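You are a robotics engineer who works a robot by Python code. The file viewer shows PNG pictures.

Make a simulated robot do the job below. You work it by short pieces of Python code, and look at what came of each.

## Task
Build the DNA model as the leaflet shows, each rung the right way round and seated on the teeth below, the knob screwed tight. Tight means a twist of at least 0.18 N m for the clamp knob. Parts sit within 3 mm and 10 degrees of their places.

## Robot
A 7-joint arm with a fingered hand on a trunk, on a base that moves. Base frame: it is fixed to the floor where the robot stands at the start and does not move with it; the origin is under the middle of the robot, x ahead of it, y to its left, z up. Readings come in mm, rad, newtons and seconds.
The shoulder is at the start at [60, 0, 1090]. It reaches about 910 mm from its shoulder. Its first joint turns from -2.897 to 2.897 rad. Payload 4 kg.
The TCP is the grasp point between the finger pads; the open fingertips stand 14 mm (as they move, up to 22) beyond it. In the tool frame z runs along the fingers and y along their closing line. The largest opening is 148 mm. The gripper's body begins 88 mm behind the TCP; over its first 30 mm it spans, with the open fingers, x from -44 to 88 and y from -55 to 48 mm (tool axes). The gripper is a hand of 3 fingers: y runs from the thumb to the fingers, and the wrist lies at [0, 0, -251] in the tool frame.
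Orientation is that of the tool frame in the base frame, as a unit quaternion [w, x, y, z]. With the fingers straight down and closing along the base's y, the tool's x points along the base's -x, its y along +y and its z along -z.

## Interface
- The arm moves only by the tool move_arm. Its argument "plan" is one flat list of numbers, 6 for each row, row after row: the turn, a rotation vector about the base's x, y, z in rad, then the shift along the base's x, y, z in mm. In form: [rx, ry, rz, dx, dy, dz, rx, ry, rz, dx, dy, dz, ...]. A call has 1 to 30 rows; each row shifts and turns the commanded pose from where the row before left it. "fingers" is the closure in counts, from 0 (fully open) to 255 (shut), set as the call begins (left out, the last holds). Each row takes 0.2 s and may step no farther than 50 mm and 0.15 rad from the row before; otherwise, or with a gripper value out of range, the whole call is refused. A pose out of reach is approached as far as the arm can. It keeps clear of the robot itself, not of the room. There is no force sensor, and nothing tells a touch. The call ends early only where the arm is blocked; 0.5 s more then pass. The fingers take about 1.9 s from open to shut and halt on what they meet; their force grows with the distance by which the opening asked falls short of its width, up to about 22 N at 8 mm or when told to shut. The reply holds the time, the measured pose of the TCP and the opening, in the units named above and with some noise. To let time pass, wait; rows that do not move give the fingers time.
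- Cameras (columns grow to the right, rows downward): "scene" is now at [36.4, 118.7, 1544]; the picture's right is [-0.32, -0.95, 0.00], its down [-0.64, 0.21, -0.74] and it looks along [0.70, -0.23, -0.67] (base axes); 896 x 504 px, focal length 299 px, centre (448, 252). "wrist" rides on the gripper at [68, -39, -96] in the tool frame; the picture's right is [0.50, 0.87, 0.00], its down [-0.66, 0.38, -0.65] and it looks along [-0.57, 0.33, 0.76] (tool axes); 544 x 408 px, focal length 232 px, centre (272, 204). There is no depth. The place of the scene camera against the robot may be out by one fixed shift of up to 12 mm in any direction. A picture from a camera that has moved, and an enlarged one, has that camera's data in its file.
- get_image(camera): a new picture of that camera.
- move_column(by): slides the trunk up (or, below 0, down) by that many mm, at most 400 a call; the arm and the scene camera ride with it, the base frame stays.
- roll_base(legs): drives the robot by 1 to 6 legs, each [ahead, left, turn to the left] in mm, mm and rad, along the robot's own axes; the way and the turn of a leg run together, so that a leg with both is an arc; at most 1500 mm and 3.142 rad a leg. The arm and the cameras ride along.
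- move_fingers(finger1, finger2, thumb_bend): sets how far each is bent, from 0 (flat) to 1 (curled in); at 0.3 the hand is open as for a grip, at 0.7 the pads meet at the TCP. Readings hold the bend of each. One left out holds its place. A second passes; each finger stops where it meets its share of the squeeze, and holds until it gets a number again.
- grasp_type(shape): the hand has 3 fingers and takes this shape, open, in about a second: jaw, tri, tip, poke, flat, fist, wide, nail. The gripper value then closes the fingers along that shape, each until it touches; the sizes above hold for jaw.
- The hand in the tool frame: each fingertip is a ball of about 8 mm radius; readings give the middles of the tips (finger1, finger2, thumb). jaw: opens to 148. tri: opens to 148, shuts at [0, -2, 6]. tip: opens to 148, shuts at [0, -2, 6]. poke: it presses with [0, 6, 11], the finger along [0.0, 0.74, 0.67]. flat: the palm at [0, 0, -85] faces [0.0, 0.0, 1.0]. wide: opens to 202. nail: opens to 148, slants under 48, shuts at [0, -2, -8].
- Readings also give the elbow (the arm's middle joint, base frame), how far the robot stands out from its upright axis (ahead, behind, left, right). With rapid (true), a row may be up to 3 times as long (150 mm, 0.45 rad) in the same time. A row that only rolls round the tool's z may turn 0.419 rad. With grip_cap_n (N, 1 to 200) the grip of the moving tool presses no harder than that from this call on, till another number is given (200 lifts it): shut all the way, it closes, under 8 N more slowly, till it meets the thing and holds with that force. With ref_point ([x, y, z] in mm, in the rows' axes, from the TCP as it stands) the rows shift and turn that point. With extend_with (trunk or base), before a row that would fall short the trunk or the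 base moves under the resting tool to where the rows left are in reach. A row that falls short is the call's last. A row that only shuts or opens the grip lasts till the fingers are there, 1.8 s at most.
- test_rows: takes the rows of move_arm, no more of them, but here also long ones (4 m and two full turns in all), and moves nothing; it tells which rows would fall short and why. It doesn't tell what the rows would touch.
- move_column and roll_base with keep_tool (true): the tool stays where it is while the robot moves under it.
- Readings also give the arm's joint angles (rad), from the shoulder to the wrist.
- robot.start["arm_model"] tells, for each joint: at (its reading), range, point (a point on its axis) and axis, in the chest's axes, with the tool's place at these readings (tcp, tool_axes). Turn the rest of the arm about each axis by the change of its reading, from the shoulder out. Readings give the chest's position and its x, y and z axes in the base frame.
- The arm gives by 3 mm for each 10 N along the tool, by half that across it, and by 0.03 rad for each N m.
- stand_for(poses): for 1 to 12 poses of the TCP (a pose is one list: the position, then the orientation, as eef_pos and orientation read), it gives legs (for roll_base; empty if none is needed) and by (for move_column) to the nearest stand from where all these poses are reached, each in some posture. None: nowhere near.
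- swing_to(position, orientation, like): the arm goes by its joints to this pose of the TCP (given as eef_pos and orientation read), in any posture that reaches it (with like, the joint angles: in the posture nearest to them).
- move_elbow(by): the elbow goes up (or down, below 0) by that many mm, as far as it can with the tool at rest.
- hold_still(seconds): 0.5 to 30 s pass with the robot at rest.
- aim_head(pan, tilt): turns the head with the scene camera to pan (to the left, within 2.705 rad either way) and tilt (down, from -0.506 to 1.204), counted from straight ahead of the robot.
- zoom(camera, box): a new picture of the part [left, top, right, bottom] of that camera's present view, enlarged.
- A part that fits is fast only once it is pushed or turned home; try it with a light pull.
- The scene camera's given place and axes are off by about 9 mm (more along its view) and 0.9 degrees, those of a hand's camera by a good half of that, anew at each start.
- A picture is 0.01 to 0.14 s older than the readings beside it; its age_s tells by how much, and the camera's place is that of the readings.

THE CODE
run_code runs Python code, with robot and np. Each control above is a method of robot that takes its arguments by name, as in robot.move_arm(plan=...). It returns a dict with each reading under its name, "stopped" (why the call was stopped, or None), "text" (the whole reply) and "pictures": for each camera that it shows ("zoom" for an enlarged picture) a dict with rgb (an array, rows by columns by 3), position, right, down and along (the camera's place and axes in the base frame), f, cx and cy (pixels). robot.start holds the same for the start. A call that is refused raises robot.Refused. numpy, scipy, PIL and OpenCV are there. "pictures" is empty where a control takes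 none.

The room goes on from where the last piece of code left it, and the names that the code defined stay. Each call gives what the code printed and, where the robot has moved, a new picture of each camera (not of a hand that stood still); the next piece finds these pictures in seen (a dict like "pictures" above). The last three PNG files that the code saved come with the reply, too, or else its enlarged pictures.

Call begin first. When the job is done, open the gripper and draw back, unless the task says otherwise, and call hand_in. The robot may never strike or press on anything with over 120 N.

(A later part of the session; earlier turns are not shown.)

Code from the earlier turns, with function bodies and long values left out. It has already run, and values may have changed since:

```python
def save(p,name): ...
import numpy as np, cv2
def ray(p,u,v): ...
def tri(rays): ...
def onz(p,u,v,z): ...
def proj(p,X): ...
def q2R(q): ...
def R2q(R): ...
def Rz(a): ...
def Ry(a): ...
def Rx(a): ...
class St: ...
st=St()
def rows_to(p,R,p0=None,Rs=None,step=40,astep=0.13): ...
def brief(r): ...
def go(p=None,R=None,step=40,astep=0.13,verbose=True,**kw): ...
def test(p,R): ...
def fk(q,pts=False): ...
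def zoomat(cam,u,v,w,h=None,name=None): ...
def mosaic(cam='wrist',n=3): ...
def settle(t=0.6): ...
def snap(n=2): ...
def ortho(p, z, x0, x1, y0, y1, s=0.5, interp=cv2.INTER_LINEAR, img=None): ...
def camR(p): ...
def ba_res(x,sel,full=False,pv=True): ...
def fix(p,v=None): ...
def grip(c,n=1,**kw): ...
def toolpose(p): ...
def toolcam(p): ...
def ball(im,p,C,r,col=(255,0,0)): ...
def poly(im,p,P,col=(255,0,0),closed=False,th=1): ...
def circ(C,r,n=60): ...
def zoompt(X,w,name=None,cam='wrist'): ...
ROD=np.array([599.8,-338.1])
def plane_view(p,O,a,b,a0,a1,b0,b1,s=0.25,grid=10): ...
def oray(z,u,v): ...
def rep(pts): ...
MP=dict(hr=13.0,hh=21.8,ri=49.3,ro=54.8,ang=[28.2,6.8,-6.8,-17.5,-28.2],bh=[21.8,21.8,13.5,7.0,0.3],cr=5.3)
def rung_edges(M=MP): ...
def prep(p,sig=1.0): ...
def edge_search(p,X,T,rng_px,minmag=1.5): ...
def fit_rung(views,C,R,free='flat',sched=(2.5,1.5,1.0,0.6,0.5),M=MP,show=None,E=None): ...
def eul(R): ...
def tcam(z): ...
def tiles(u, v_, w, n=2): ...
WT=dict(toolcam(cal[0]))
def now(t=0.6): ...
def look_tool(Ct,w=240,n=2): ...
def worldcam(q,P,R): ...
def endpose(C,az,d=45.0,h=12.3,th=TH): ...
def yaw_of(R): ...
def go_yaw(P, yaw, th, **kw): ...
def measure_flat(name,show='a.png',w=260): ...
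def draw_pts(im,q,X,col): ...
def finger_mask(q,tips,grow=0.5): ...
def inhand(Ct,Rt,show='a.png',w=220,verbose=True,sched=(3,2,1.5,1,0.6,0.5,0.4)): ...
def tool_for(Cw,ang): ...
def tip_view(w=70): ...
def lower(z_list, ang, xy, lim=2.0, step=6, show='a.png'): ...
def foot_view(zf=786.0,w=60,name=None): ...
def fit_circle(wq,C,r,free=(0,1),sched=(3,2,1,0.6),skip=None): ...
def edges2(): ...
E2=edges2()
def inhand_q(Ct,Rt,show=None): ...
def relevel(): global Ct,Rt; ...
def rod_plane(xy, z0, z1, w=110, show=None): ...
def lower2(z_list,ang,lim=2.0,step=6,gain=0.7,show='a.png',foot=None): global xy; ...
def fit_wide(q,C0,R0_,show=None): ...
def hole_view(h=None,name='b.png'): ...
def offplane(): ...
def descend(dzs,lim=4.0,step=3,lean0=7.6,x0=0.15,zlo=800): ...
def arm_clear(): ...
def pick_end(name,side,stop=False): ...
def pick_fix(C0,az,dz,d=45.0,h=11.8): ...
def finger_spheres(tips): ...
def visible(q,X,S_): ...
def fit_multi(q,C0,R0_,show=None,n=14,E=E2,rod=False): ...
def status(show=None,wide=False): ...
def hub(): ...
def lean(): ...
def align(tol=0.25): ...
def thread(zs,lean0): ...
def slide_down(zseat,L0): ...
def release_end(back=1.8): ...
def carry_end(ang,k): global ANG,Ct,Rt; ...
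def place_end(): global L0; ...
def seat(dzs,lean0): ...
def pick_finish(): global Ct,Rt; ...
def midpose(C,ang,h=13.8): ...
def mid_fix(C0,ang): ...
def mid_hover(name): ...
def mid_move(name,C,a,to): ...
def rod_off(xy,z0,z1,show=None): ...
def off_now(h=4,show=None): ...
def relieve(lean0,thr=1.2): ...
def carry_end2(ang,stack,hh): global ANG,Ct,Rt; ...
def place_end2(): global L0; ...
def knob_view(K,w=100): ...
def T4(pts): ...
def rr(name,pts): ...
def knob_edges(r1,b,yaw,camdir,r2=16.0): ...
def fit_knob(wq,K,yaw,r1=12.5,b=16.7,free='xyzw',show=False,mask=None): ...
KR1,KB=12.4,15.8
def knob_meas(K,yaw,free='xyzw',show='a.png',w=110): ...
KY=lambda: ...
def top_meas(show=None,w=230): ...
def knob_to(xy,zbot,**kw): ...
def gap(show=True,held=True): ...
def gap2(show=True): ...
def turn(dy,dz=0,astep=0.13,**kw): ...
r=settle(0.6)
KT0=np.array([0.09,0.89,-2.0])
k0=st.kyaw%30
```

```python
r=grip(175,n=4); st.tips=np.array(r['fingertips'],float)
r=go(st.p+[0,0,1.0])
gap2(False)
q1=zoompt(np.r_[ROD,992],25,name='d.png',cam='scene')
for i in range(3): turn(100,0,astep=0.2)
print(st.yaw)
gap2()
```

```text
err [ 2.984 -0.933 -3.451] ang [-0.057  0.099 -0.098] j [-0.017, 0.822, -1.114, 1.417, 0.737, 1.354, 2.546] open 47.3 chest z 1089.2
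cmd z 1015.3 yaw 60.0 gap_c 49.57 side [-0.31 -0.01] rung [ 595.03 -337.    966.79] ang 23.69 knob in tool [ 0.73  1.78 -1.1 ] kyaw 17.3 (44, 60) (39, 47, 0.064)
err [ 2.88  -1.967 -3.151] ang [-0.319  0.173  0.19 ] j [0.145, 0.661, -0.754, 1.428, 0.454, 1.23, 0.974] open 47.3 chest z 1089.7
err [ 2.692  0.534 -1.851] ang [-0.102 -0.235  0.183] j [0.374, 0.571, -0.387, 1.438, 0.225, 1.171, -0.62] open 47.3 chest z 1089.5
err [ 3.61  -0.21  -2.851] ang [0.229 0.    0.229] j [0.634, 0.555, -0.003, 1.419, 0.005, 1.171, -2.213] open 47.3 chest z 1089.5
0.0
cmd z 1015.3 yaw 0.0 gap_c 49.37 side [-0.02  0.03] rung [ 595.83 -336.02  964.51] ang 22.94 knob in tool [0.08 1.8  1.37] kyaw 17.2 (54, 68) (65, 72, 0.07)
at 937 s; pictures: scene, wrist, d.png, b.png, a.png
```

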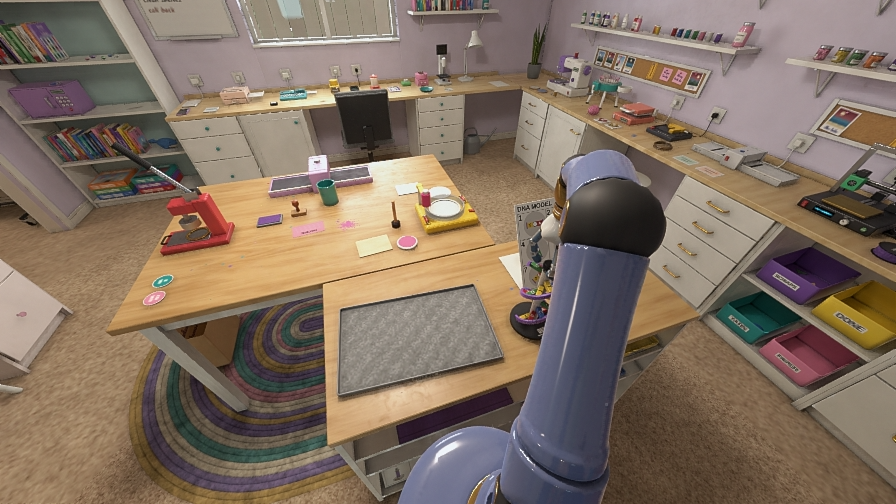

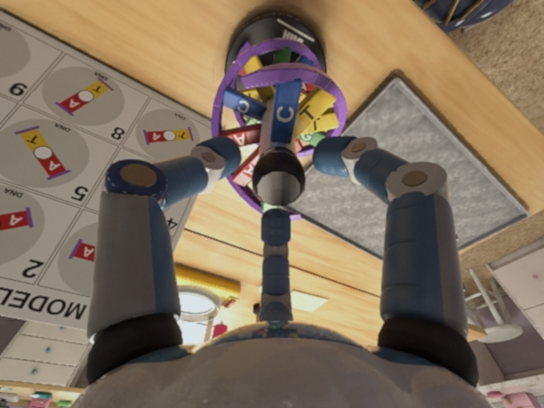

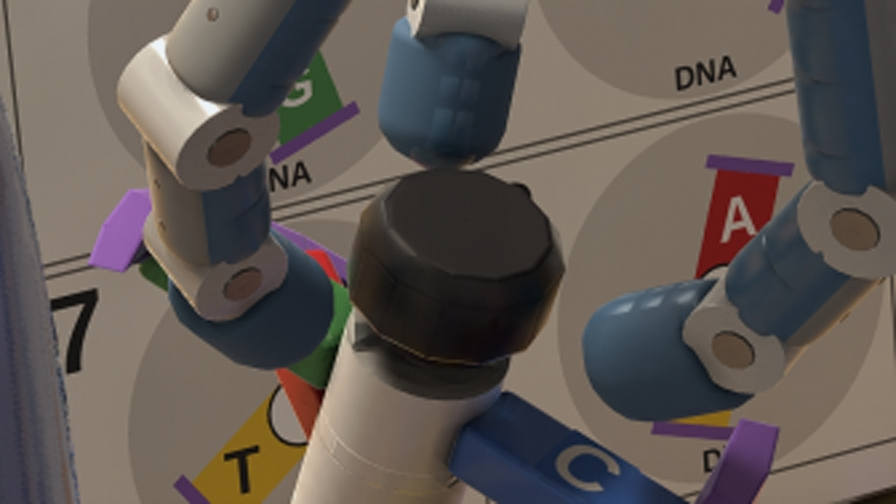

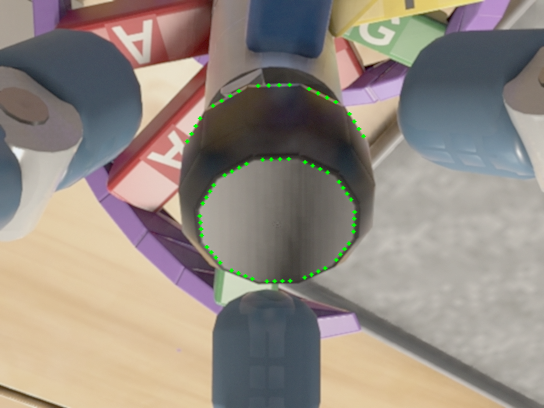

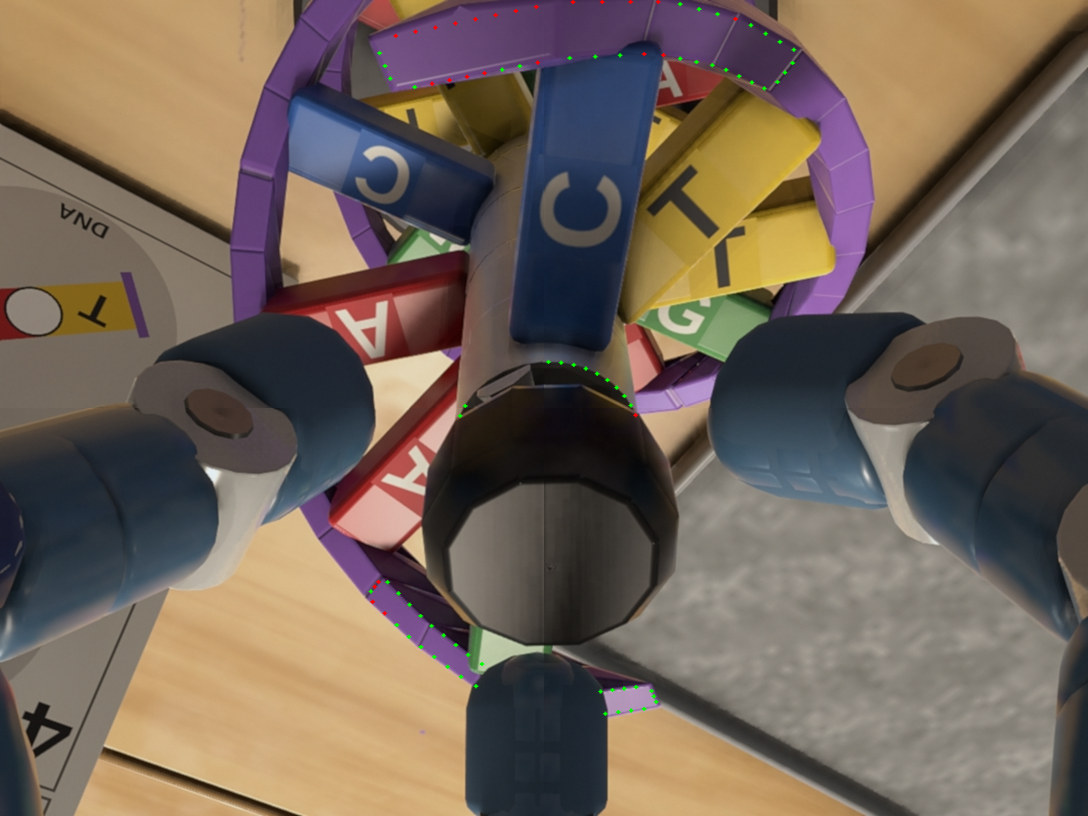

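```python
KC=np.array([595.8,-336.4])
turn(0,-3.0)
r=grip(255,n=4,grip_cap_n=8); r=settle(0.6); print(r['opening'],r['fingertips'])
st.tips=np.array(r['fingertips'],float)
g,a0=gap2(False)
k0=st.kyaw%30
for i in range(10):
    turn(-15,-0.05); g,a=gap2()
    if abs(a-23.0)>2 or abs(st.kyaw%30-k0)>3: break
```

```text
err [ 4.01  -0.81  -2.751] ang [ 0.229 -0.115 -0.115] j [0.632, 0.557, -0.003, 1.424, 0.005, 1.162, -2.206] open 47.3 chest z 1089.5
27.1 [[19.2, 12.0, 5.7], [-17.6, 11.7, 4.9], [1.0, -19.4, 6.2]]
cmd z 1012.3 yaw 0.0 gap_c 49.03 side [ 0. -0.] rung [ 594.89 -336.24  965.44] ang 23.44 knob in tool [ 1.    1.05 -2.22] kyaw 17.0 (48, 61) (59, 61, 0.087)
err [ 3.243 -1.017 -2.101] ang [-0.015 -0.114 -0.174] j [0.597, 0.553, -0.056, 1.433, 0.033, 1.155, -1.965] open 26.5 chest z 1089.5
cmd z 1012.2 yaw -15.0 gap_c 49.34 side [ 0.05 -0.16] rung [ 595.98 -335.97  964.3 ] ang 23.29 knob in tool [-0.06  1.2  -1.44] kyaw 17.7 (53, 57) (54, 61, 0.058)
err [ 3.267 -1.084 -2.251] ang [-0.059 -0.221 -0.128] j [0.562, 0.553, -0.106, 1.435, 0.065, 1.154, -1.724] open 27.1 chest z 1089.5
cmd z 1012.2 yaw -30.0 gap_c 49.34 side [ 0.01 -0.16] rung [ 595.98 -335.9   964.45] ang 23.28 knob in tool [ 0.1   1.28 -1.64] kyaw 17.1 (53, 60) (62, 67, 0.053)
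err [ 3.266 -1.407 -2.001] ang [ 0.     0.    -0.028] j [0.503, 0.559, -0.197, 1.433, 0.115, 1.159, -1.499] open 26.9 chest z 1089.2
cmd z 1012.1 yaw -45.0 gap_c 49.31 side [-0.01 -0.02] rung [ 595.42 -335.76  965.34] ang 23.37 knob in tool [ 0.8   1.05 -2.54] kyaw 17.8 (55, 59) (66, 72, 0.086)
err [ 3.326 -0.377 -3.251] ang [-0.214 -0.141 -0.001] j [0.466, 0.56, -0.248, 1.436, 0.141, 1.157, -1.26] open 27.3 chest z 1089.2
cmd z 1012.1 yaw -60.0 gap_c 49.65 side [0.01 0.02] rung [ 595.62 -335.86  965.42] ang 23.01 knob in tool [ 0.66  1.02 -3.01] kyaw 17.1 (45, 58) (69, 79, 0.1)
err [ 3.136 -1.383 -1.401] ang [-0.07  -0.091 -0.298] j [0.433, 0.562, -0.3, 1.44, 0.176, 1.161, -1.016] open 27.2 chest z 1089.2
cmd z 1012.0 yaw -75.0 gap_c 48.84 side [-0.29 -0.31] rung [ 596.14 -335.57  965.87] ang 23.60 knob in tool [ 0.58  1.08 -2.7 ] kyaw 17.1 (50, 59) (46, 48, 0.044)
err [ 3.59  -1.21  -1.451] ang [-0.162 -0.162 -0.   ] j [0.398, 0.569, -0.351, 1.442, 0.204, 1.162, -0.778] open 26.9 chest z 1089.2
cmd z 1012.0 yaw -90.0 gap_c 49.15 side [-0.46 -0.29] rung [ 595.83 -335.43  966.58] ang 23.90 knob in tool [ 0.77  0.46 -3.77] kyaw 17.1 (37, 60) (31, 32, 0.051)
err [ 2.383 -0.043 -1.901] ang [-0.091 -0.07  -0.114] j [0.361, 0.578, -0.403, 1.438, 0.234, 1.171, -0.532] open 26.3 chest z 1088.6
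cmd z 1011.9 yaw -105.0 gap_c 49.47 side [-0.4  -0.12] rung [ 596.04 -336.07  965.2 ] ang 23.14 knob in tool [ 0.26  0.68 -2.76] kyaw 16.5 (40, 59) (40, 44, 0.031)
err [ 2.316 -0.167 -2.351] ang [-0.34  -0.328 -0.254] j [0.328, 0.583, -0.456, 1.443, 0.265, 1.168, -0.293] open 26.9 chest z 1088.7
cmd z 1011.9 yaw -120.0 gap_c 49.52 side [-0.12 -0.  ] rung [ 596.04 -335.88  965.54] ang 23.39 knob in tool [ 0.6   0.74 -3.21] kyaw 17.4 (50, 60) (51, 65, 0.082)
err [ 1.893 -0.766 -2.701] ang [-0.405  0.08  -0.227] j [0.29, 0.59, -0.51, 1.449, 0.295, 1.173, -0.049] open 25.9 chest z 1088.7
cmd z 1011.8 yaw -135.0 gap_c 49.17 side [-0.55  0.13] rung [ 596.71 -336.68  965.6 ] ang 23.67 knob in tool [ 0.24  1.25 -2.98] kyaw 16.4 (39, 54) (58, 64, 0.065)
err [ 2.123 -1.026 -2.951] ang [-0.251  0.051  0.018] j [0.258, 0.606, -0.56, 1.442, 0.326, 1.185, 0.185] open 26.6 chest z 1088.7
cmd z 1011.8 yaw -150.0 gap_c 48.95 side [ 0.16 -0.08] rung [ 596.66 -336.51  965.55] ang 23.28 knob in tool [ 0.87  1.57 -2.75] kyaw 16.9 (37, 53) (56, 59, 0.079)
at 956 s; pictures: scene, wrist, b.png, a.png
```

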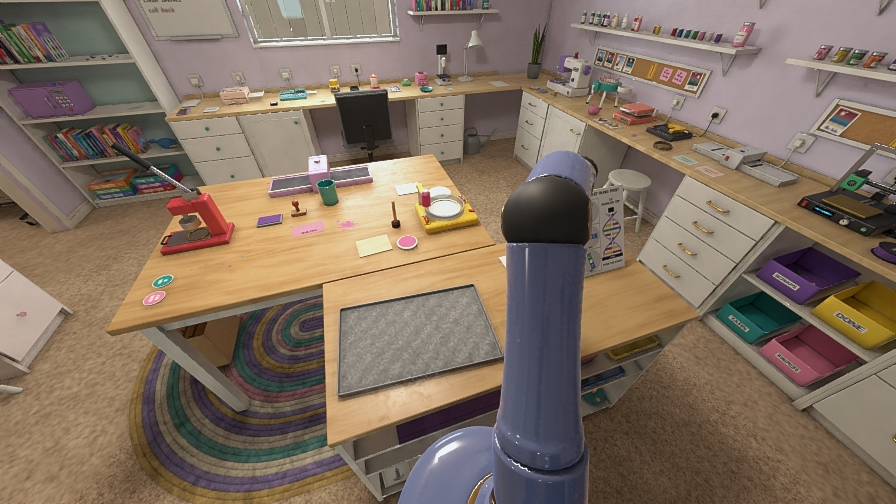

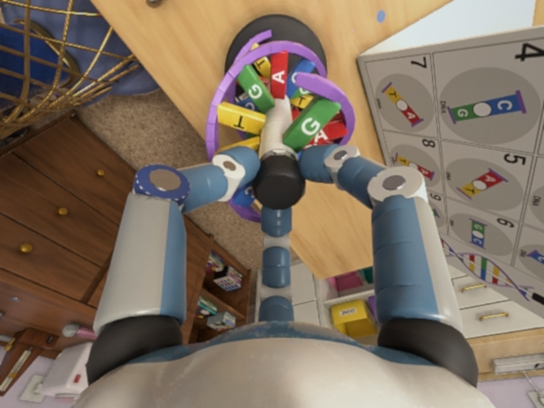

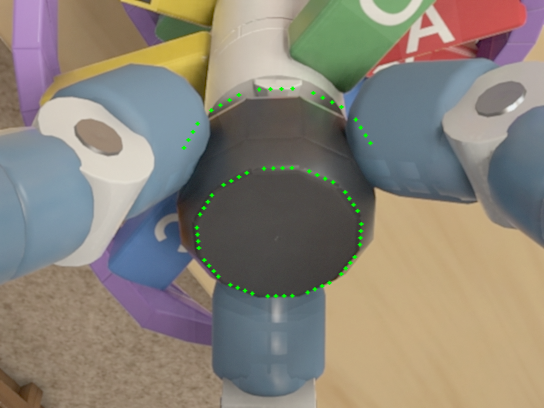

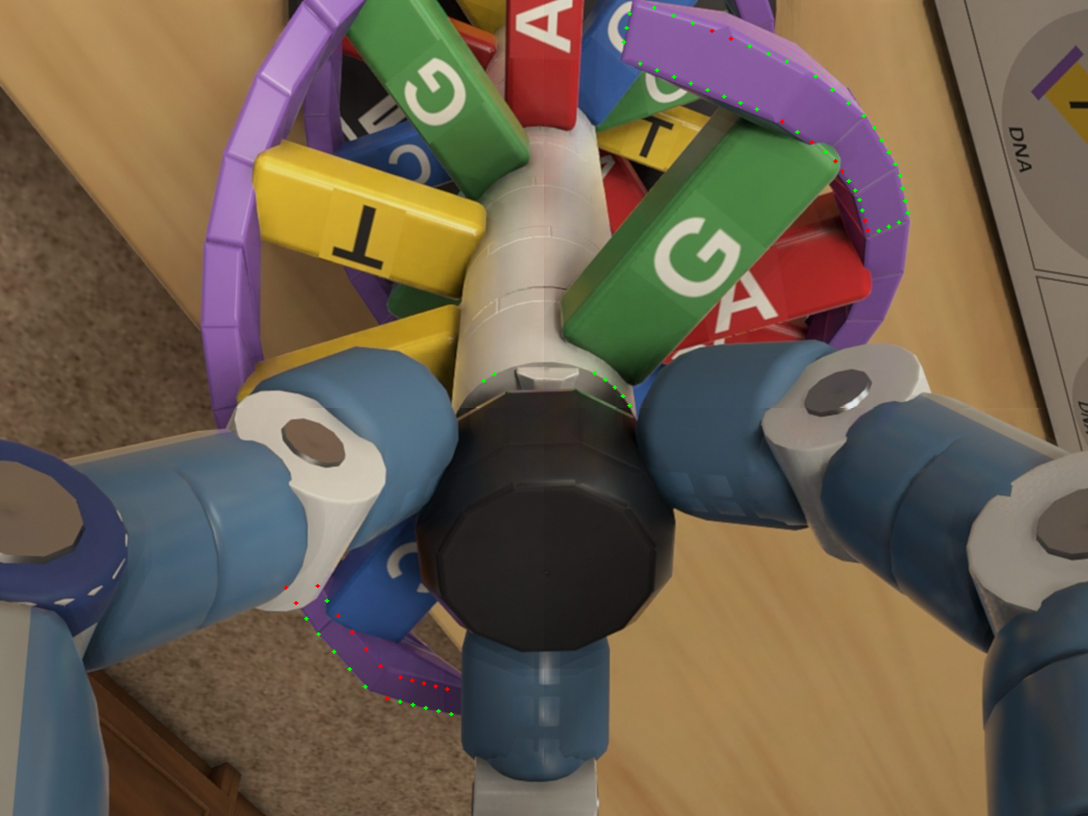

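```python
for i in range(10):
    turn(-15,-0.05,verbose=False); g,a=gap2()
    if abs(a-23.0)>2 or abs(st.kyaw%30-k0)>3: break
print(st.yaw,st.last['joint angles'])
q1=zoompt(np.r_[ROD,992],25,name='d.png',cam='scene')
```

```text
cmd z 1011.7 yaw -165.0 gap_c 47.71 side [-0.68  0.63] rung [ 596.96 -337.49  965.75] ang 24.39 knob in tool [ 0.44  1.46 -1.76] kyaw 18.8 (44, 53) (51, 61, 0.108)
cmd z 1011.7 yaw -180.0 gap_c 49.44 side [ 0.08 -0.13] rung [ 595.8  -337.23  964.11] ang 23.53 knob in tool [ 0.17  1.85 -1.9 ] kyaw 17.4 (36, 52) (60, 68, 0.061)
cmd z 1011.6 yaw -195.0 gap_c 49.17 side [-0.12  0.41] rung [ 595.97 -337.17  964.38] ang 23.02 knob in tool [ 0.23  1.23 -1.95] kyaw 16.9 (33, 52) (54, 57, 0.082)
cmd z 1011.6 yaw -210.0 gap_c 49.19 side [-0.02  0.46] rung [ 595.4  -337.54  964.24] ang 23.29 knob in tool [ 0.07  1.69 -1.88] kyaw 17.1 (36, 53) (57, 64, 0.07)
cmd z 1011.5 yaw -225.0 gap_c 49.20 side [0.07 0.31] rung [ 595.42 -337.47  964.29] ang 23.33 knob in tool [ 0.41  1.65 -1.99] kyaw 18.0 (44, 54) (62, 70, 0.071)
cmd z 1011.5 yaw -240.0 gap_c 49.77 side [-0.11 -0.21] rung [ 595.07 -336.92  964.06] ang 23.29 knob in tool [ 0.3   1.98 -2.39] kyaw 17.3 (38, 56) (75, 79, 0.061)
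cmd z 1011.4 yaw -255.0 gap_c 48.90 side [-0.24 -0.26] rung [ 595.65 -337.3   965.22] ang 23.08 knob in tool [ 1.11  1.56 -2.72] kyaw 18.5 (44, 60) (48, 52, 0.066)
cmd z 1011.4 yaw -270.0 gap_c 48.76 side [-0.34 -0.22] rung [ 595.65 -337.28  965.33] ang 22.32 knob in tool [ 1.19  1.38 -2.74] kyaw 18.7 (40, 61) (39, 40, 0.046)
cmd z 1011.3 yaw 75.0 gap_c 48.88 side [-0.23 -0.07] rung [ 595.45 -337.26  965.69] ang 22.99 knob in tool [ 1.14  1.21 -3.27] kyaw 17.9 (40, 53) (34, 35, 0.039)
cmd z 1011.3 yaw 60.0 gap_c 48.76 side [-0.22 -0.01] rung [ 595.25 -336.96  965.55] ang 23.31 knob in tool [ 0.97  1.27 -3.05] kyaw 17.6 (40, 51) (48, 56, 0.056)
-300.0 [-0.021, 0.829, -1.119, 1.424, 0.749, 1.353, 2.539]
at 971 s; pictures: scene, wrist, b.png, a.png, d.png
```

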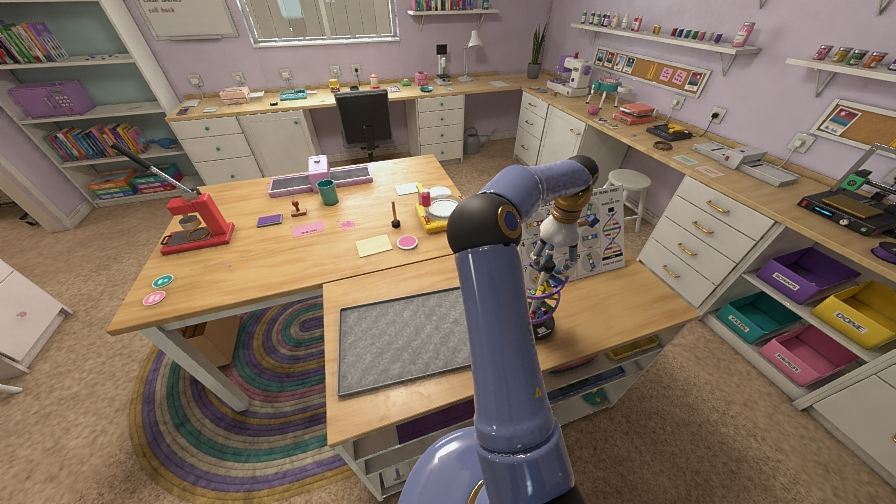

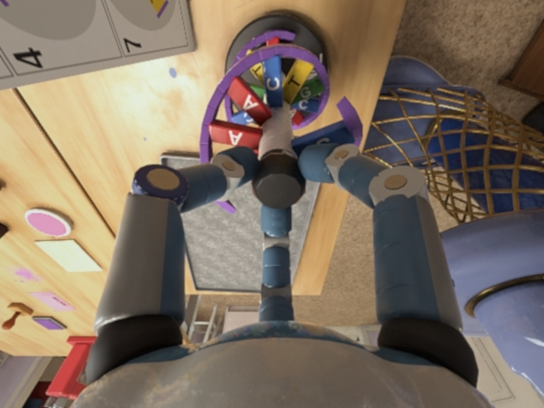

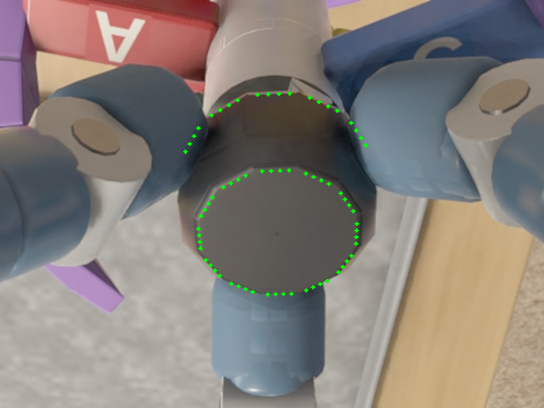

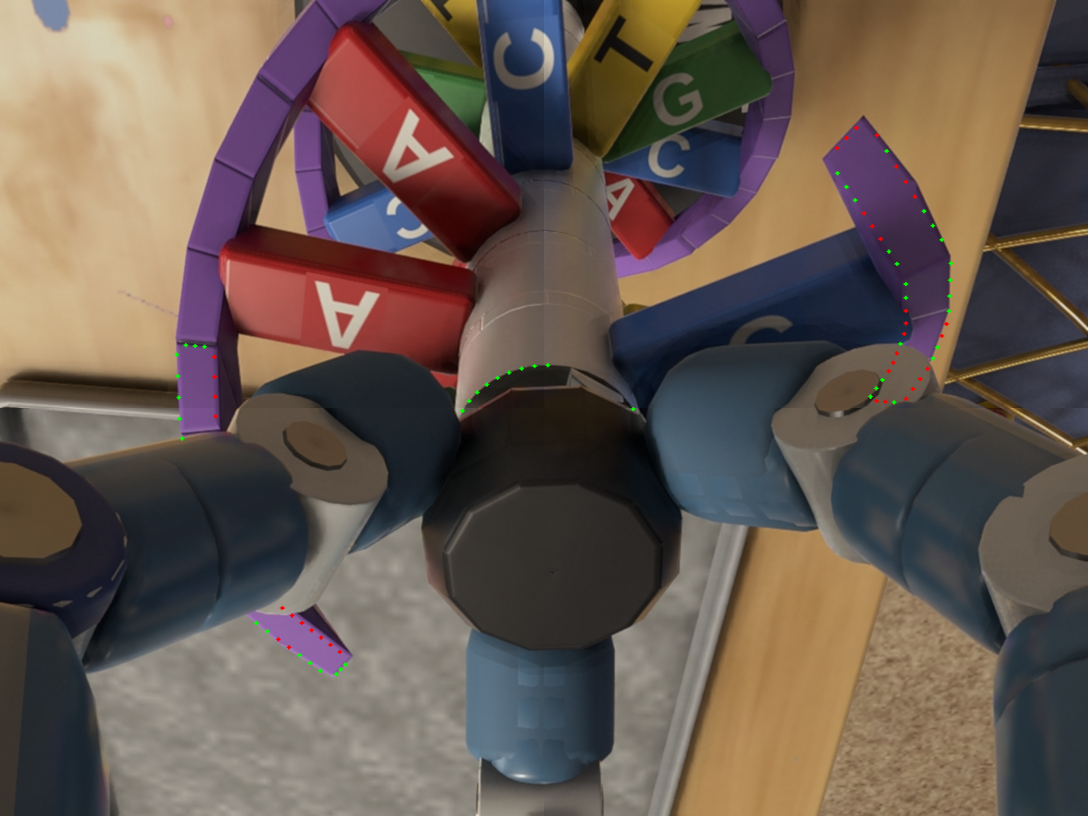

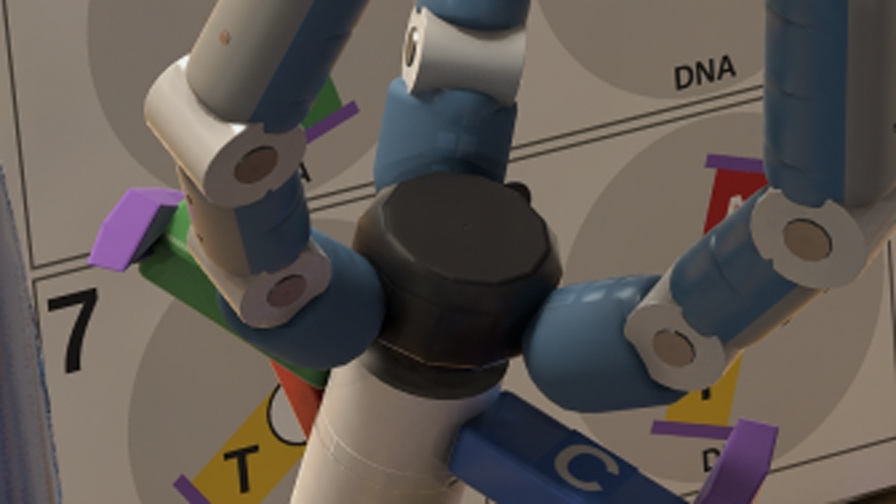

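```python
def regrip(cap=8,ztool=-3.0):
    r=grip(175,n=4); st.tips=np.array(r['fingertips'],float)
    go(st.p+[0,0,1.0],verbose=False)
    n=int(np.ceil(abs(st.yaw)/110));d=-st.yaw/n if n else 0
    for i in range(n): turn(d,0,astep=0.2,verbose=False)
    gap2(False)
    turn(0,-1.5,verbose=False)
    r=grip(255,n=4,grip_cap_n=cap); r=settle(0.6); print(r['opening'],r['fingertips'])
    st.tips=np.array(r['fingertips'],float)
    return gap2(False)
KT0=np.array([0.2,1.1,-2.6]);st.Kt=KT0.copy()
regrip(); k0=st.kyaw%30
for i in range(20):
    turn(-15,-0.05,verbose=False); g,a=gap2()
    if a<21 or abs(st.kyaw%30-k0)>3: break
print(st.yaw,st.last['joint angles'])
```

```text
cmd z 1012.3 yaw 0.0 gap_c 48.85 side [ 0.04 -0.07] rung [ 595.78 -337.31  963.4 ] ang 22.97 knob in tool [0.18 0.12 0.  ] kyaw 18.2 (42, 68) (61, 63, 0.07)
27.9 [[18.4, 10.9, 7.0], [-18.0, 10.9, 5.2], [-0.4, -21.0, 6.5]]
cmd z 1010.8 yaw 0.0 gap_c 48.30 side [ 0.04 -0.06] rung [ 595.89 -336.87  963.38] ang 23.02 knob in tool [ 0.07  0.57 -0.93] kyaw 17.8 (45, 60) (62, 62, 0.082)
cmd z 1010.7 yaw -15.0 gap_c 48.33 side [ 0.02 -0.05] rung [ 595.86 -336.63  963.37] ang 23.24 knob in tool [ 0.05  0.85 -1.  ] kyaw 18.7 (46, 56) (54, 59, 0.045)
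cmd z 1010.7 yaw -30.0 gap_c 48.15 side [ 0.  -0.1] rung [ 596.43 -336.76  963.4 ] ang 23.20 knob in tool [-0.58  1.02 -0.9 ] kyaw 17.7 (52, 60) (61, 64, 0.07)
cmd z 1010.6 yaw -45.0 gap_c 48.19 side [-0.02 -0.08] rung [ 595.34 -336.73  964.39] ang 23.24 knob in tool [ 0.25  0.47 -1.98] kyaw 18.0 (54, 59) (65, 72, 0.081)
cmd z 1010.6 yaw -60.0 gap_c 48.64 side [0.05 0.08] rung [ 595.42 -336.82  964.26] ang 23.17 knob in tool [ 0.08  0.64 -2.35] kyaw 18.0 (42, 59) (66, 78, 0.099)
cmd z 1010.5 yaw -75.0 gap_c 48.11 side [-0.01 -0.01] rung [ 595.26 -336.41  964.78] ang 22.95 knob in tool [ 0.33  0.57 -2.39] kyaw 17.5 (42, 59) (45, 48, 0.052)
cmd z 1010.5 yaw -90.0 gap_c 48.41 side [-0.43 -0.27] rung [ 595.77 -336.32  965.04] ang 23.34 knob in tool [ 0.01  0.63 -2.99] kyaw 17.4 (35, 57) (43, 43, 0.045)
cmd z 1010.4 yaw -105.0 gap_c 48.47 side [-0.38 -0.11] rung [ 595.78 -336.59  964.85] ang 23.08 knob in tool [-0.2   0.78 -2.92] kyaw 17.8 (40, 58) (44, 49, 0.029)
cmd z 1010.4 yaw -120.0 gap_c 47.83 side [-0.3  -0.01] rung [ 596.21 -336.34  964.94] ang 23.27 knob in tool [ 0.3   1.17 -2.42] kyaw 18.1 (51, 54) (49, 62, 0.06)
cmd z 1010.3 yaw -135.0 gap_c 48.56 side [-0.35  0.08] rung [ 596.1  -336.38  964.91] ang 23.67 knob in tool [ 0.24  0.99 -3.17] kyaw 17.7 (36, 59) (50, 55, 0.046)
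cmd z 1010.3 yaw -150.0 gap_c 48.75 side [-0.28  0.15] rung [ 596.17 -336.66  964.48] ang 23.48 knob in tool [ 0.22  1.23 -2.98] kyaw 17.9 (36, 52) (59, 65, 0.051)
cmd z 1010.2 yaw -165.0 gap_c 49.10 side [-0.13  0.12] rung [ 595.78 -337.21  963.39] ang 23.73 knob in tool [-0.12  1.73 -2.29] kyaw 18.3 (38, 52) (59, 63, 0.075)
cmd z 1010.2 yaw -180.0 gap_c 48.27 side [-0.11  0.17] rung [ 595.59 -337.28  963.25] ang 23.43 knob in tool [-0.12  1.81 -1.37] kyaw 18.5 (39, 55) (64, 67, 0.067)
cmd z 1010.1 yaw -195.0 gap_c 48.76 side [-0.  0.] rung [ 595.56 -337.12  964.07] ang 23.18 knob in tool [ 0.15  1.85 -2.72] kyaw 18.6 (38, 52) (53, 57, 0.073)
cmd z 1010.1 yaw -210.0 gap_c 48.30 side [-0.01  0.36] rung [ 595.64 -336.95  963.61] ang 23.66 knob in tool [ 0.15  1.35 -1.85] kyaw 18.3 (36, 56) (56, 63, 0.042)
cmd z 1010.0 yaw -225.0 gap_c 48.25 side [0.04 0.18] rung [ 595.42 -336.93  963.62] ang 23.41 knob in tool [ 0.21  1.58 -1.87] kyaw 18.4 (44, 54) (65, 69, 0.05)
cmd z 1010.0 yaw -240.0 gap_c 48.79 side [-0.18 -0.35] rung [ 595.41 -336.65  963.44] ang 23.66 knob in tool [ 0.44  1.9  -2.28] kyaw 18.9 (38, 56) (74, 77, 0.064)
cmd z 1009.9 yaw -255.0 gap_c 47.73 side [-0.18 -0.19] rung [ 595.96 -337.29  965.06] ang 22.75 knob in tool [ 1.24  1.39 -2.88] kyaw 18.9 (42, 59) (43, 47, 0.057)
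cmd z 1009.9 yaw -270.0 gap_c 47.52 side [-0.27 -0.17] rung [ 596.08 -337.53  965.73] ang 23.32 knob in tool [ 1.51  1.09 -3.4 ] kyaw 18.4 (39, 59) (40, 42, 0.048)
cmd z 1009.8 yaw 75.0 gap_c 47.89 side [-0.23 -0.07] rung [ 595.88 -337.15  964.86] ang 23.21 knob in tool [ 1.03  1.04 -2.95] kyaw 18.0 (39, 51) (39, 41, 0.037)
cmd z 1009.8 yaw 60.0 gap_c 47.82 side [-0.13 -0.  ] rung [ 595.91 -336.9   964.57] ang 23.26 knob in tool [ 0.65  0.86 -2.64] kyaw 18.1 (38, 53) (50, 56, 0.076)
-300.0 [-0.023, 0.829, -1.121, 1.429, 0.75, 1.349, 2.536]
at 1013 s; pictures: scene, wrist, b.png, a.png
```

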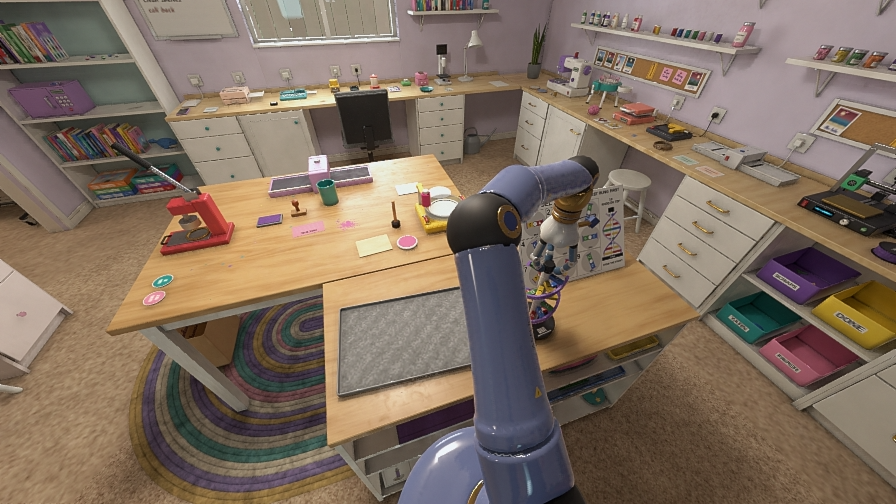

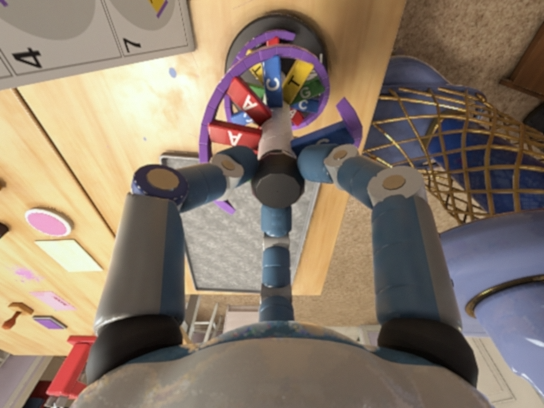

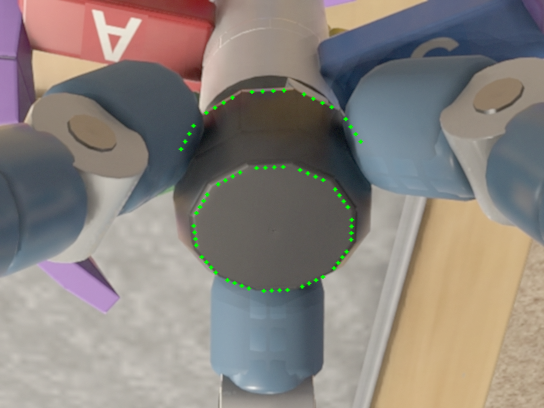

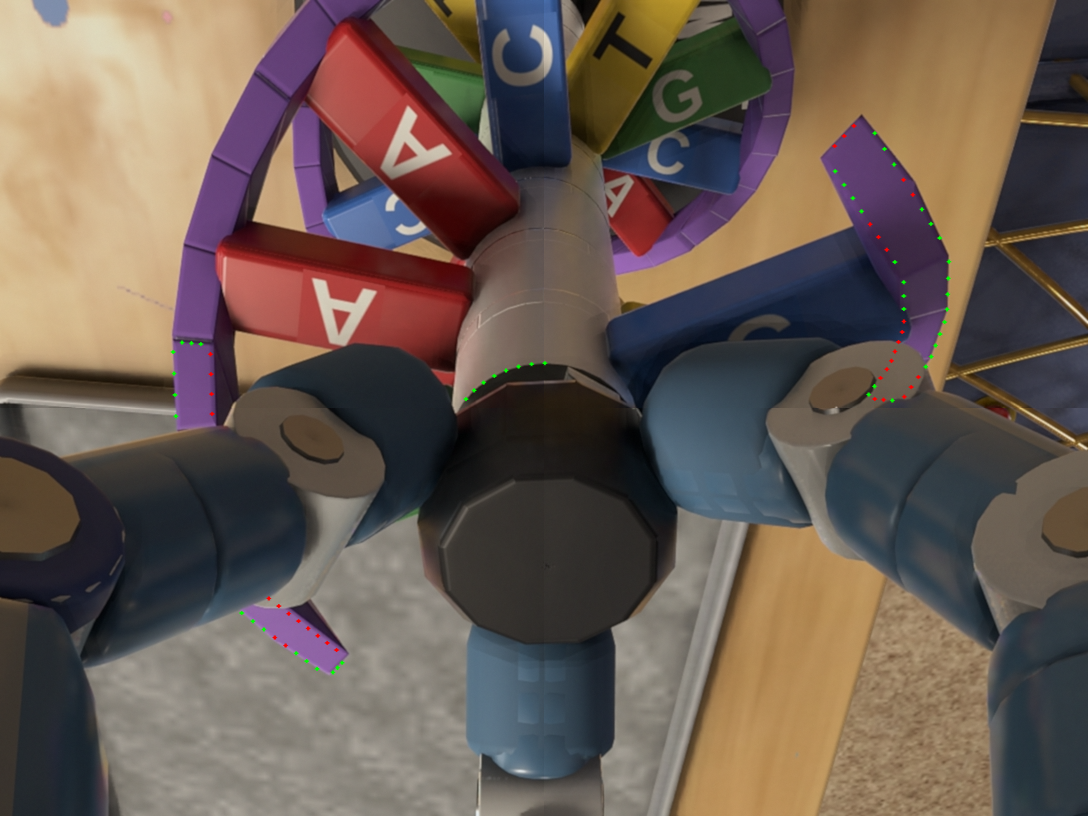

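```python
def stroke(cap=8,step=15,amin=21):
    global k0
    regrip(cap); k0=st.kyaw%30
    hit=False
    while st.yaw>-299:
        turn(-step,-0.05*step/15,verbose=False); g,a=gap2()
        dk=(st.kyaw-k0+15)%30-15
        if a<amin or abs(dk)>3: hit=True;break
    print(st.yaw,st.last['joint angles'],hit)
    return hit
stroke()
if st.yaw<-290: q1=zoompt(np.r_[ROD,992],25,name='d.png',cam='scene')
```

```text
cmd z 1010.8 yaw 0.0 gap_c 47.86 side [ 0.01 -0.02] rung [ 596.06 -337.58  961.91] ang 22.89 knob in tool [-0.07 -0.1   0.98] kyaw 18.3 (40, 66) (55, 64, 0.065)
25.6 [[17.6, 10.8, 7.2], [-17.4, 10.5, 6.6], [-0.2, -21.5, 5.9]]
cmd z 1009.3 yaw 0.0 gap_c 46.85 side [ 0.01 -0.02] rung [ 596.27 -337.48  962.1 ] ang 23.10 knob in tool [-0.28  0.01  0.3 ] kyaw 18.3 (50, 61) (59, 67, 0.129)
cmd z 1009.2 yaw -15.0 gap_c 47.05 side [-0.2  0.7] rung [ 596.   -337.78  961.79] ang 23.28 knob in tool [0.03 0.44 0.36] kyaw 18.5 (33, 45) (50, 57, 0.063)
cmd z 1009.2 yaw -30.0 gap_c 47.28 side [ 0.   -0.22] rung [ 595.94 -337.51  962.01] ang 23.37 knob in tool [-0.6   0.02 -0.14] kyaw 17.9 (50, 60) (59, 61, 0.077)
cmd z 1009.1 yaw -45.0 gap_c 47.08 side [-0.03 -0.11] rung [ 596.02 -337.59  962.55] ang 23.18 knob in tool [-0.85  0.33 -0.53] kyaw 18.1 (54, 60) (61, 66, 0.062)
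cmd z 1009.1 yaw -60.0 gap_c 47.59 side [0.03 0.05] rung [ 595.86 -337.87  962.26] ang 23.17 knob in tool [-1.08  0.46 -0.8 ] kyaw 18.1 (45, 60) (60, 62, 0.046)
cmd z 1009.0 yaw -75.0 gap_c 46.94 side [0.03 0.03] rung [ 595.36 -337.11  963.91] ang 23.18 knob in tool [-0.35  0.52 -1.85] kyaw 16.6 (46, 57) (41, 43, 0.056)
cmd z 1009.0 yaw -90.0 gap_c 47.34 side [-0.35 -0.21] rung [ 595.11 -336.61  963.77] ang 23.36 knob in tool [-0.22  0.06 -2.16] kyaw 18.7 (36, 57) (36, 38, 0.043)
cmd z 1008.9 yaw -105.0 gap_c 47.69 side [-0.17 -0.05] rung [ 595.01 -336.69  963.46] ang 22.86 knob in tool [-0.37  0.26 -2.25] kyaw 17.8 (38, 55) (47, 51, 0.058)
cmd z 1008.9 yaw -120.0 gap_c 46.41 side [-0.25 -0.01] rung [ 595.47 -336.05  963.51] ang 22.02 knob in tool [ 0.21  0.43 -1.07] kyaw 21.0 (54, 58) (51, 61, 0.063)
cmd z 1008.8 yaw -135.0 gap_c 47.64 side [-0.1   0.02] rung [ 595.22 -336.04  963.62] ang 20.18 knob in tool [-0.01  0.34 -2.45] kyaw 19.0 (34, 52) (51, 55, 0.063)
-135.0 [0.276, 0.592, -0.524, 1.452, 0.302, 1.169, -0.054] True
at 1039 s; pictures: scene, wrist, b.png, a.png
```

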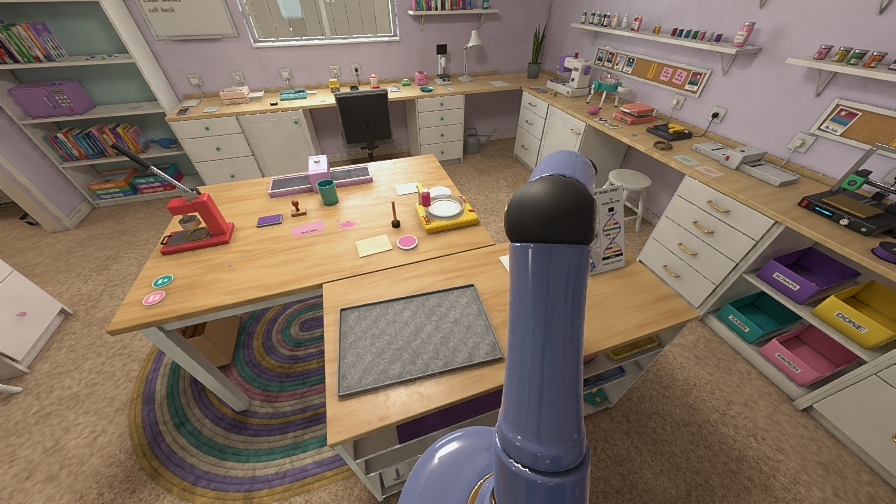

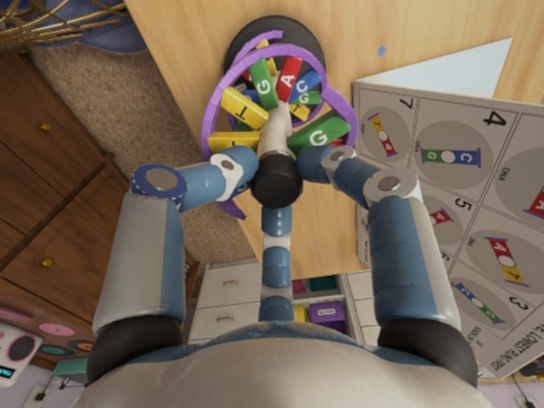

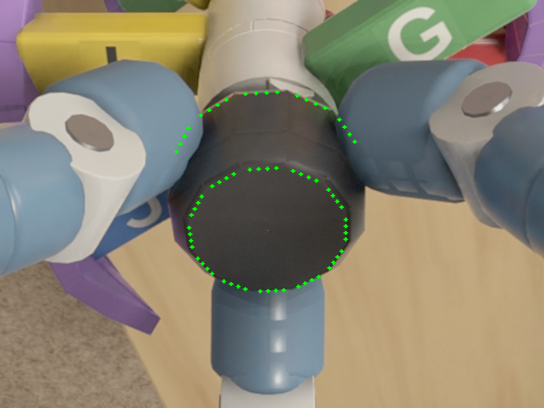

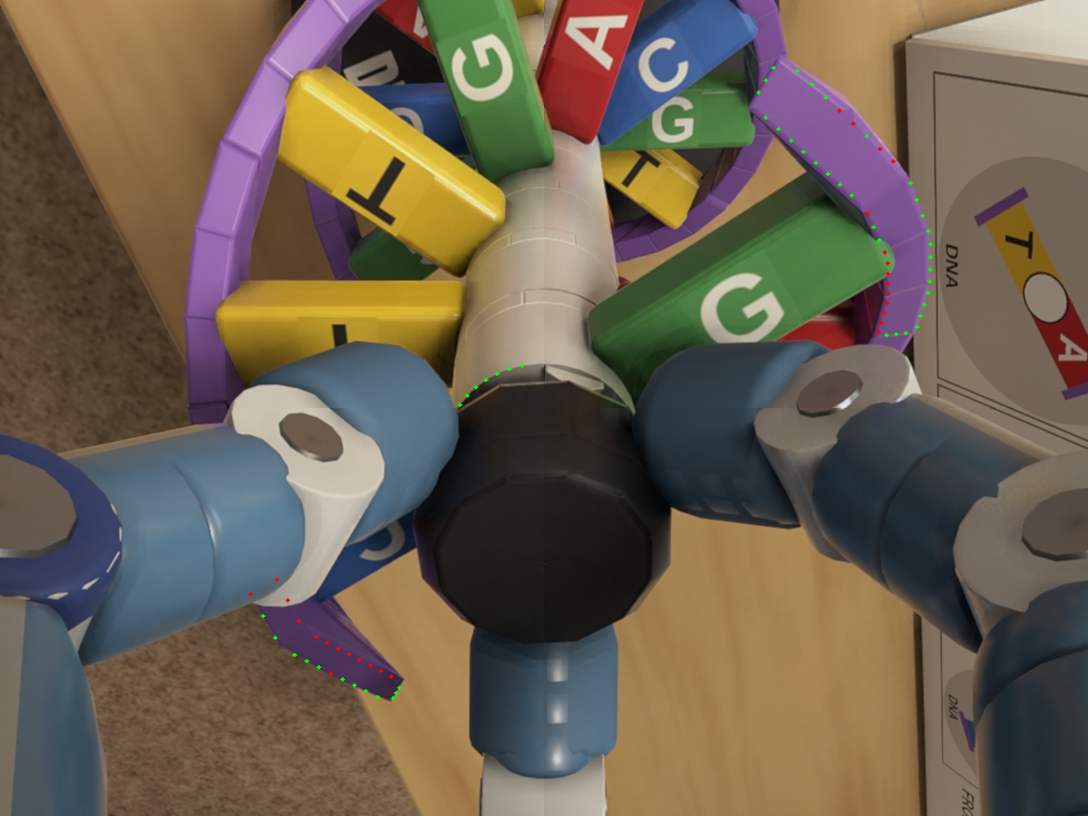

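```python
LOG=[]
def snap(tag=''):
    r=robot.get_image(camera='wrist'); im=r['pictures']['wrist']
    js=[];tp=[]
    for i in range(3):
        rr=robot.hold_still(seconds=0.5); js.append(rr['joint angles']); tp.append(rr['fingertips'])
    LOG.append(dict(tag=tag,yaw=st.yaw,p=st.p.copy(),R=st.R.copy(),im=im,j=np.mean(js,0),tips=np.mean(tp,0),ang=st.topang,kyaw=st.kyaw))
    print(tag,st.yaw,'j',np.mean(js,0).round(4),'tips',np.mean(tp,0).round(1).tolist())
snap('start')
for i in range(3):
    turn(-4,0,astep=0.03,verbose=False); g,a=gap2(); snap()
    if a<17: break
```

```text
start -135.0 j [ 0.276  0.592 -0.524  1.452  0.302  1.169 -0.053] tips [[17.4, 11.4, 5.9], [-17.8, 11.3, 5.0], [0.3, -20.1, 6.1]]
cmd z 1008.8 yaw -139.0 gap_c 47.04 side [ 0.12 -0.04] rung [ 595.14 -336.71  963.29] ang 17.41 knob in tool [-0.44  1.   -1.53] kyaw 18.8 (36, 56) (50, 58, 0.094)
 -139.0 j [ 0.267  0.592 -0.536  1.456  0.311  1.168  0.005] tips [[17.6, 11.1, 5.7], [-18.0, 12.0, 5.4], [0.3, -20.1, 6.1]]
cmd z 1008.8 yaw -143.0 gap_c 46.79 side [-0.16  0.06] rung [ 595.32 -336.77  962.79] ang 14.95 knob in tool [-0.49  0.96 -0.78] kyaw 20.1 (42, 55) (47, 53, 0.086)
 -143.0 j [ 0.258  0.6   -0.552  1.45   0.318  1.176  0.073] tips [[17.0, 11.2, 5.9], [-18.1, 11.6, 5.2], [0.3, -20.1, 6.1]]
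at 1046 s; pictures: scene, wrist, b.png, a.png
```

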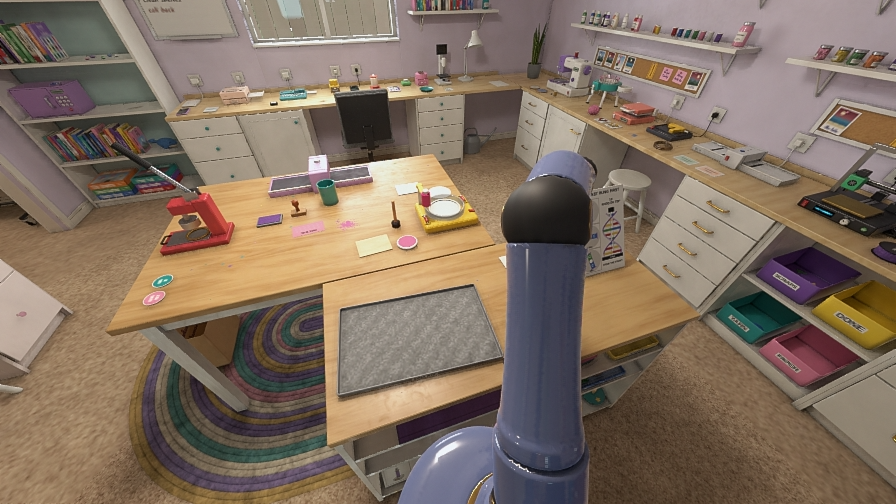

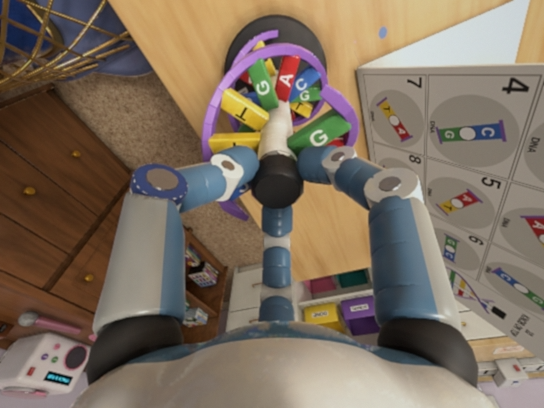

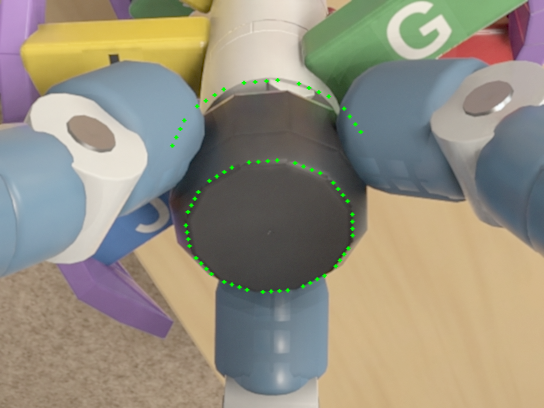

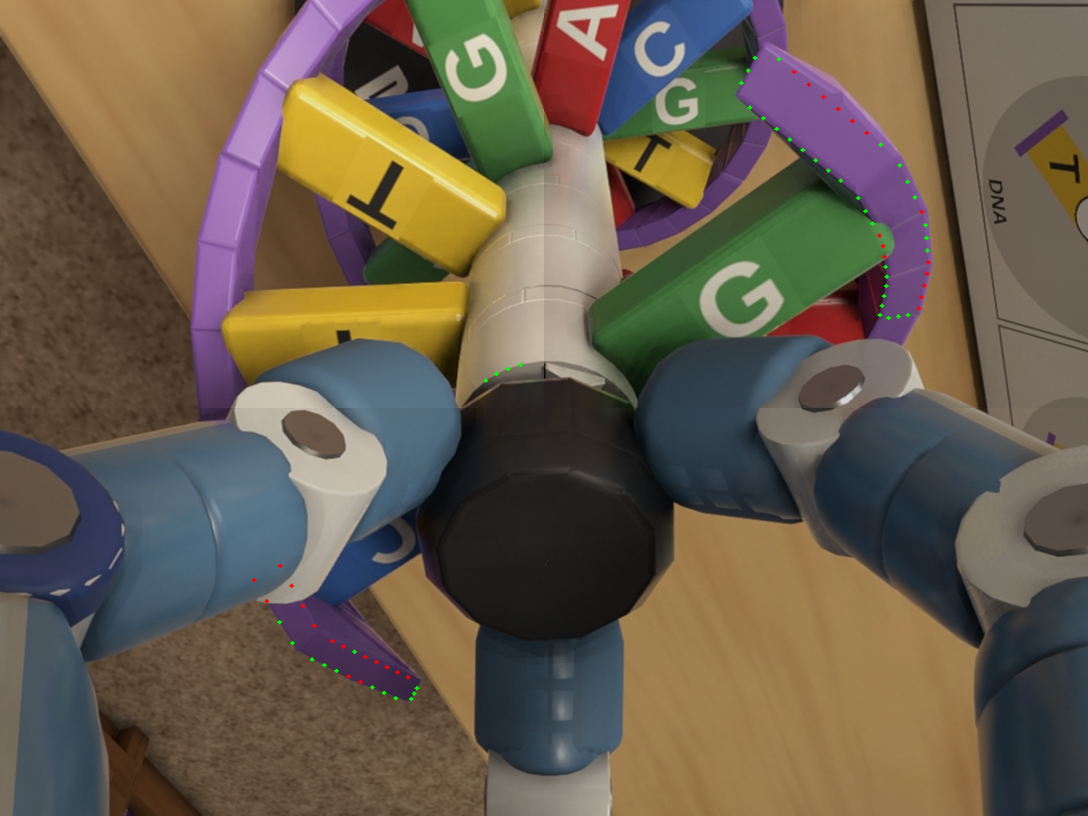

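```python
print([e.shape for e in E2])
q=zoompt(np.r_[ROD,850],170,name='c.png',cam='wrist')
```

```text
[(142, 3), (142, 3), (142,)]
at 1046 s; pictures: c.png
```

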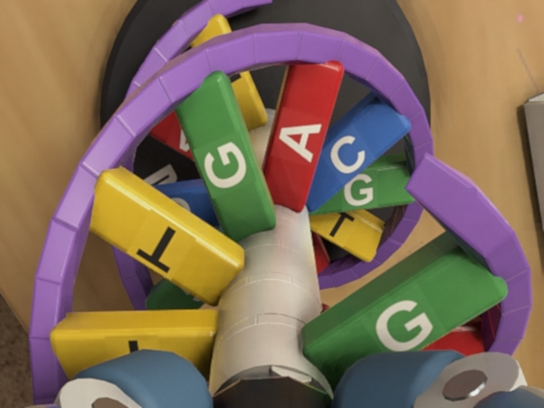

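```python
from scipy.optimize import least_squares
PE,TE,KE=rung_edges(MP)
def inside(X,Cs,angs):
    out=np.zeros(X.shape[:-1],bool)
    A=np.array(MP['ang'][::-1]);B=np.array(MP['bh'][::-1])
    for C,a in zip(Cs,angs):
        L=(X-C)@Rz(a);z=L[...,2];m=(z>0)&(z<22)
        if not m.any(): continue
        l=L[m];r=np.hypot(l[:,0],l[:,1]);th=(np.degrees(np.arctan2(l[:,1],l[:,0]))+90)%180-90
        i=(r<13.2)|((abs(l[:,0])<51)&(abs(l[:,1])<8.5)&(l[:,2]>3)&(l[:,2]<19))
        i|=(r>49.3)&(r<55.2)&(abs(th)<28.2)&(l[:,2]<np.interp(th,A,B))&(l[:,2]>22-np.interp(-th,A,B))
        out[m]|=i
    return out
def stack_meas(angs,top=None,show='a.png',wq=None,w=260):
    top=st.top if top is None else top
    if wq is None:
        q=look_tool(st.R.T@(top+[0,0,-30]-st.p),w,3);q.pop('mask');wq=worldcam(q,st.p.copy(),st.R.copy())
    Cs=[top-[0,0,22*(8-k)] for k in range(9)];angs=np.array(angs,float)
    S_=finger_spheres(st.tips)+[0,0,0,1.0]
    kk=st.R.T@(top+[0,0,47]-st.p);S_=np.r_[S_,np.array([np.r_[kk+[0,0,h],r_] for h,r_ in ((4,14),(10,16.5),(15,16),(19,13))])]
    im=wq['rgb'].copy();res=[]
    for it in range(2):
      for k in range(8,-1,-1):
        sel=KE>0;P,T=PE[sel],TE[sel];X=Cs[k]+P@Rz(angs[k]).T
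        d=wq['position']-X;d/=np.linalg.norm(d,axis=1)[:,None]
        v=~inside(X[:,None]+d[:,None]*np.arange(2,260,1.0)[None,:,None],Cs,angs).any(1)
        v&=visible(WT,(X-st.p)@st.R,S_)
        uv=proj(wq,X);v&=(uv[:,0]>5)&(uv[:,1]>5)&(uv[:,0]<im.shape[1]-5)&(uv[:,1]<im.shape[0]-5)
        if it: 
            for u in uv[v]: cv2.circle(im,tuple(np.round((u-0.5)*16).astype(int)),28,(0,255,0) if k%2 else (255,255,0),-1,cv2.LINE_AA,4)
    save({'rgb':im},show);return wq
NOM=np.array([-83.7+36*k for k in range(9)])
wq=stack_meas(NOM)
save(wq,'b.png')
```

```text
at 1046 s; pictures: a.png, b.png
```

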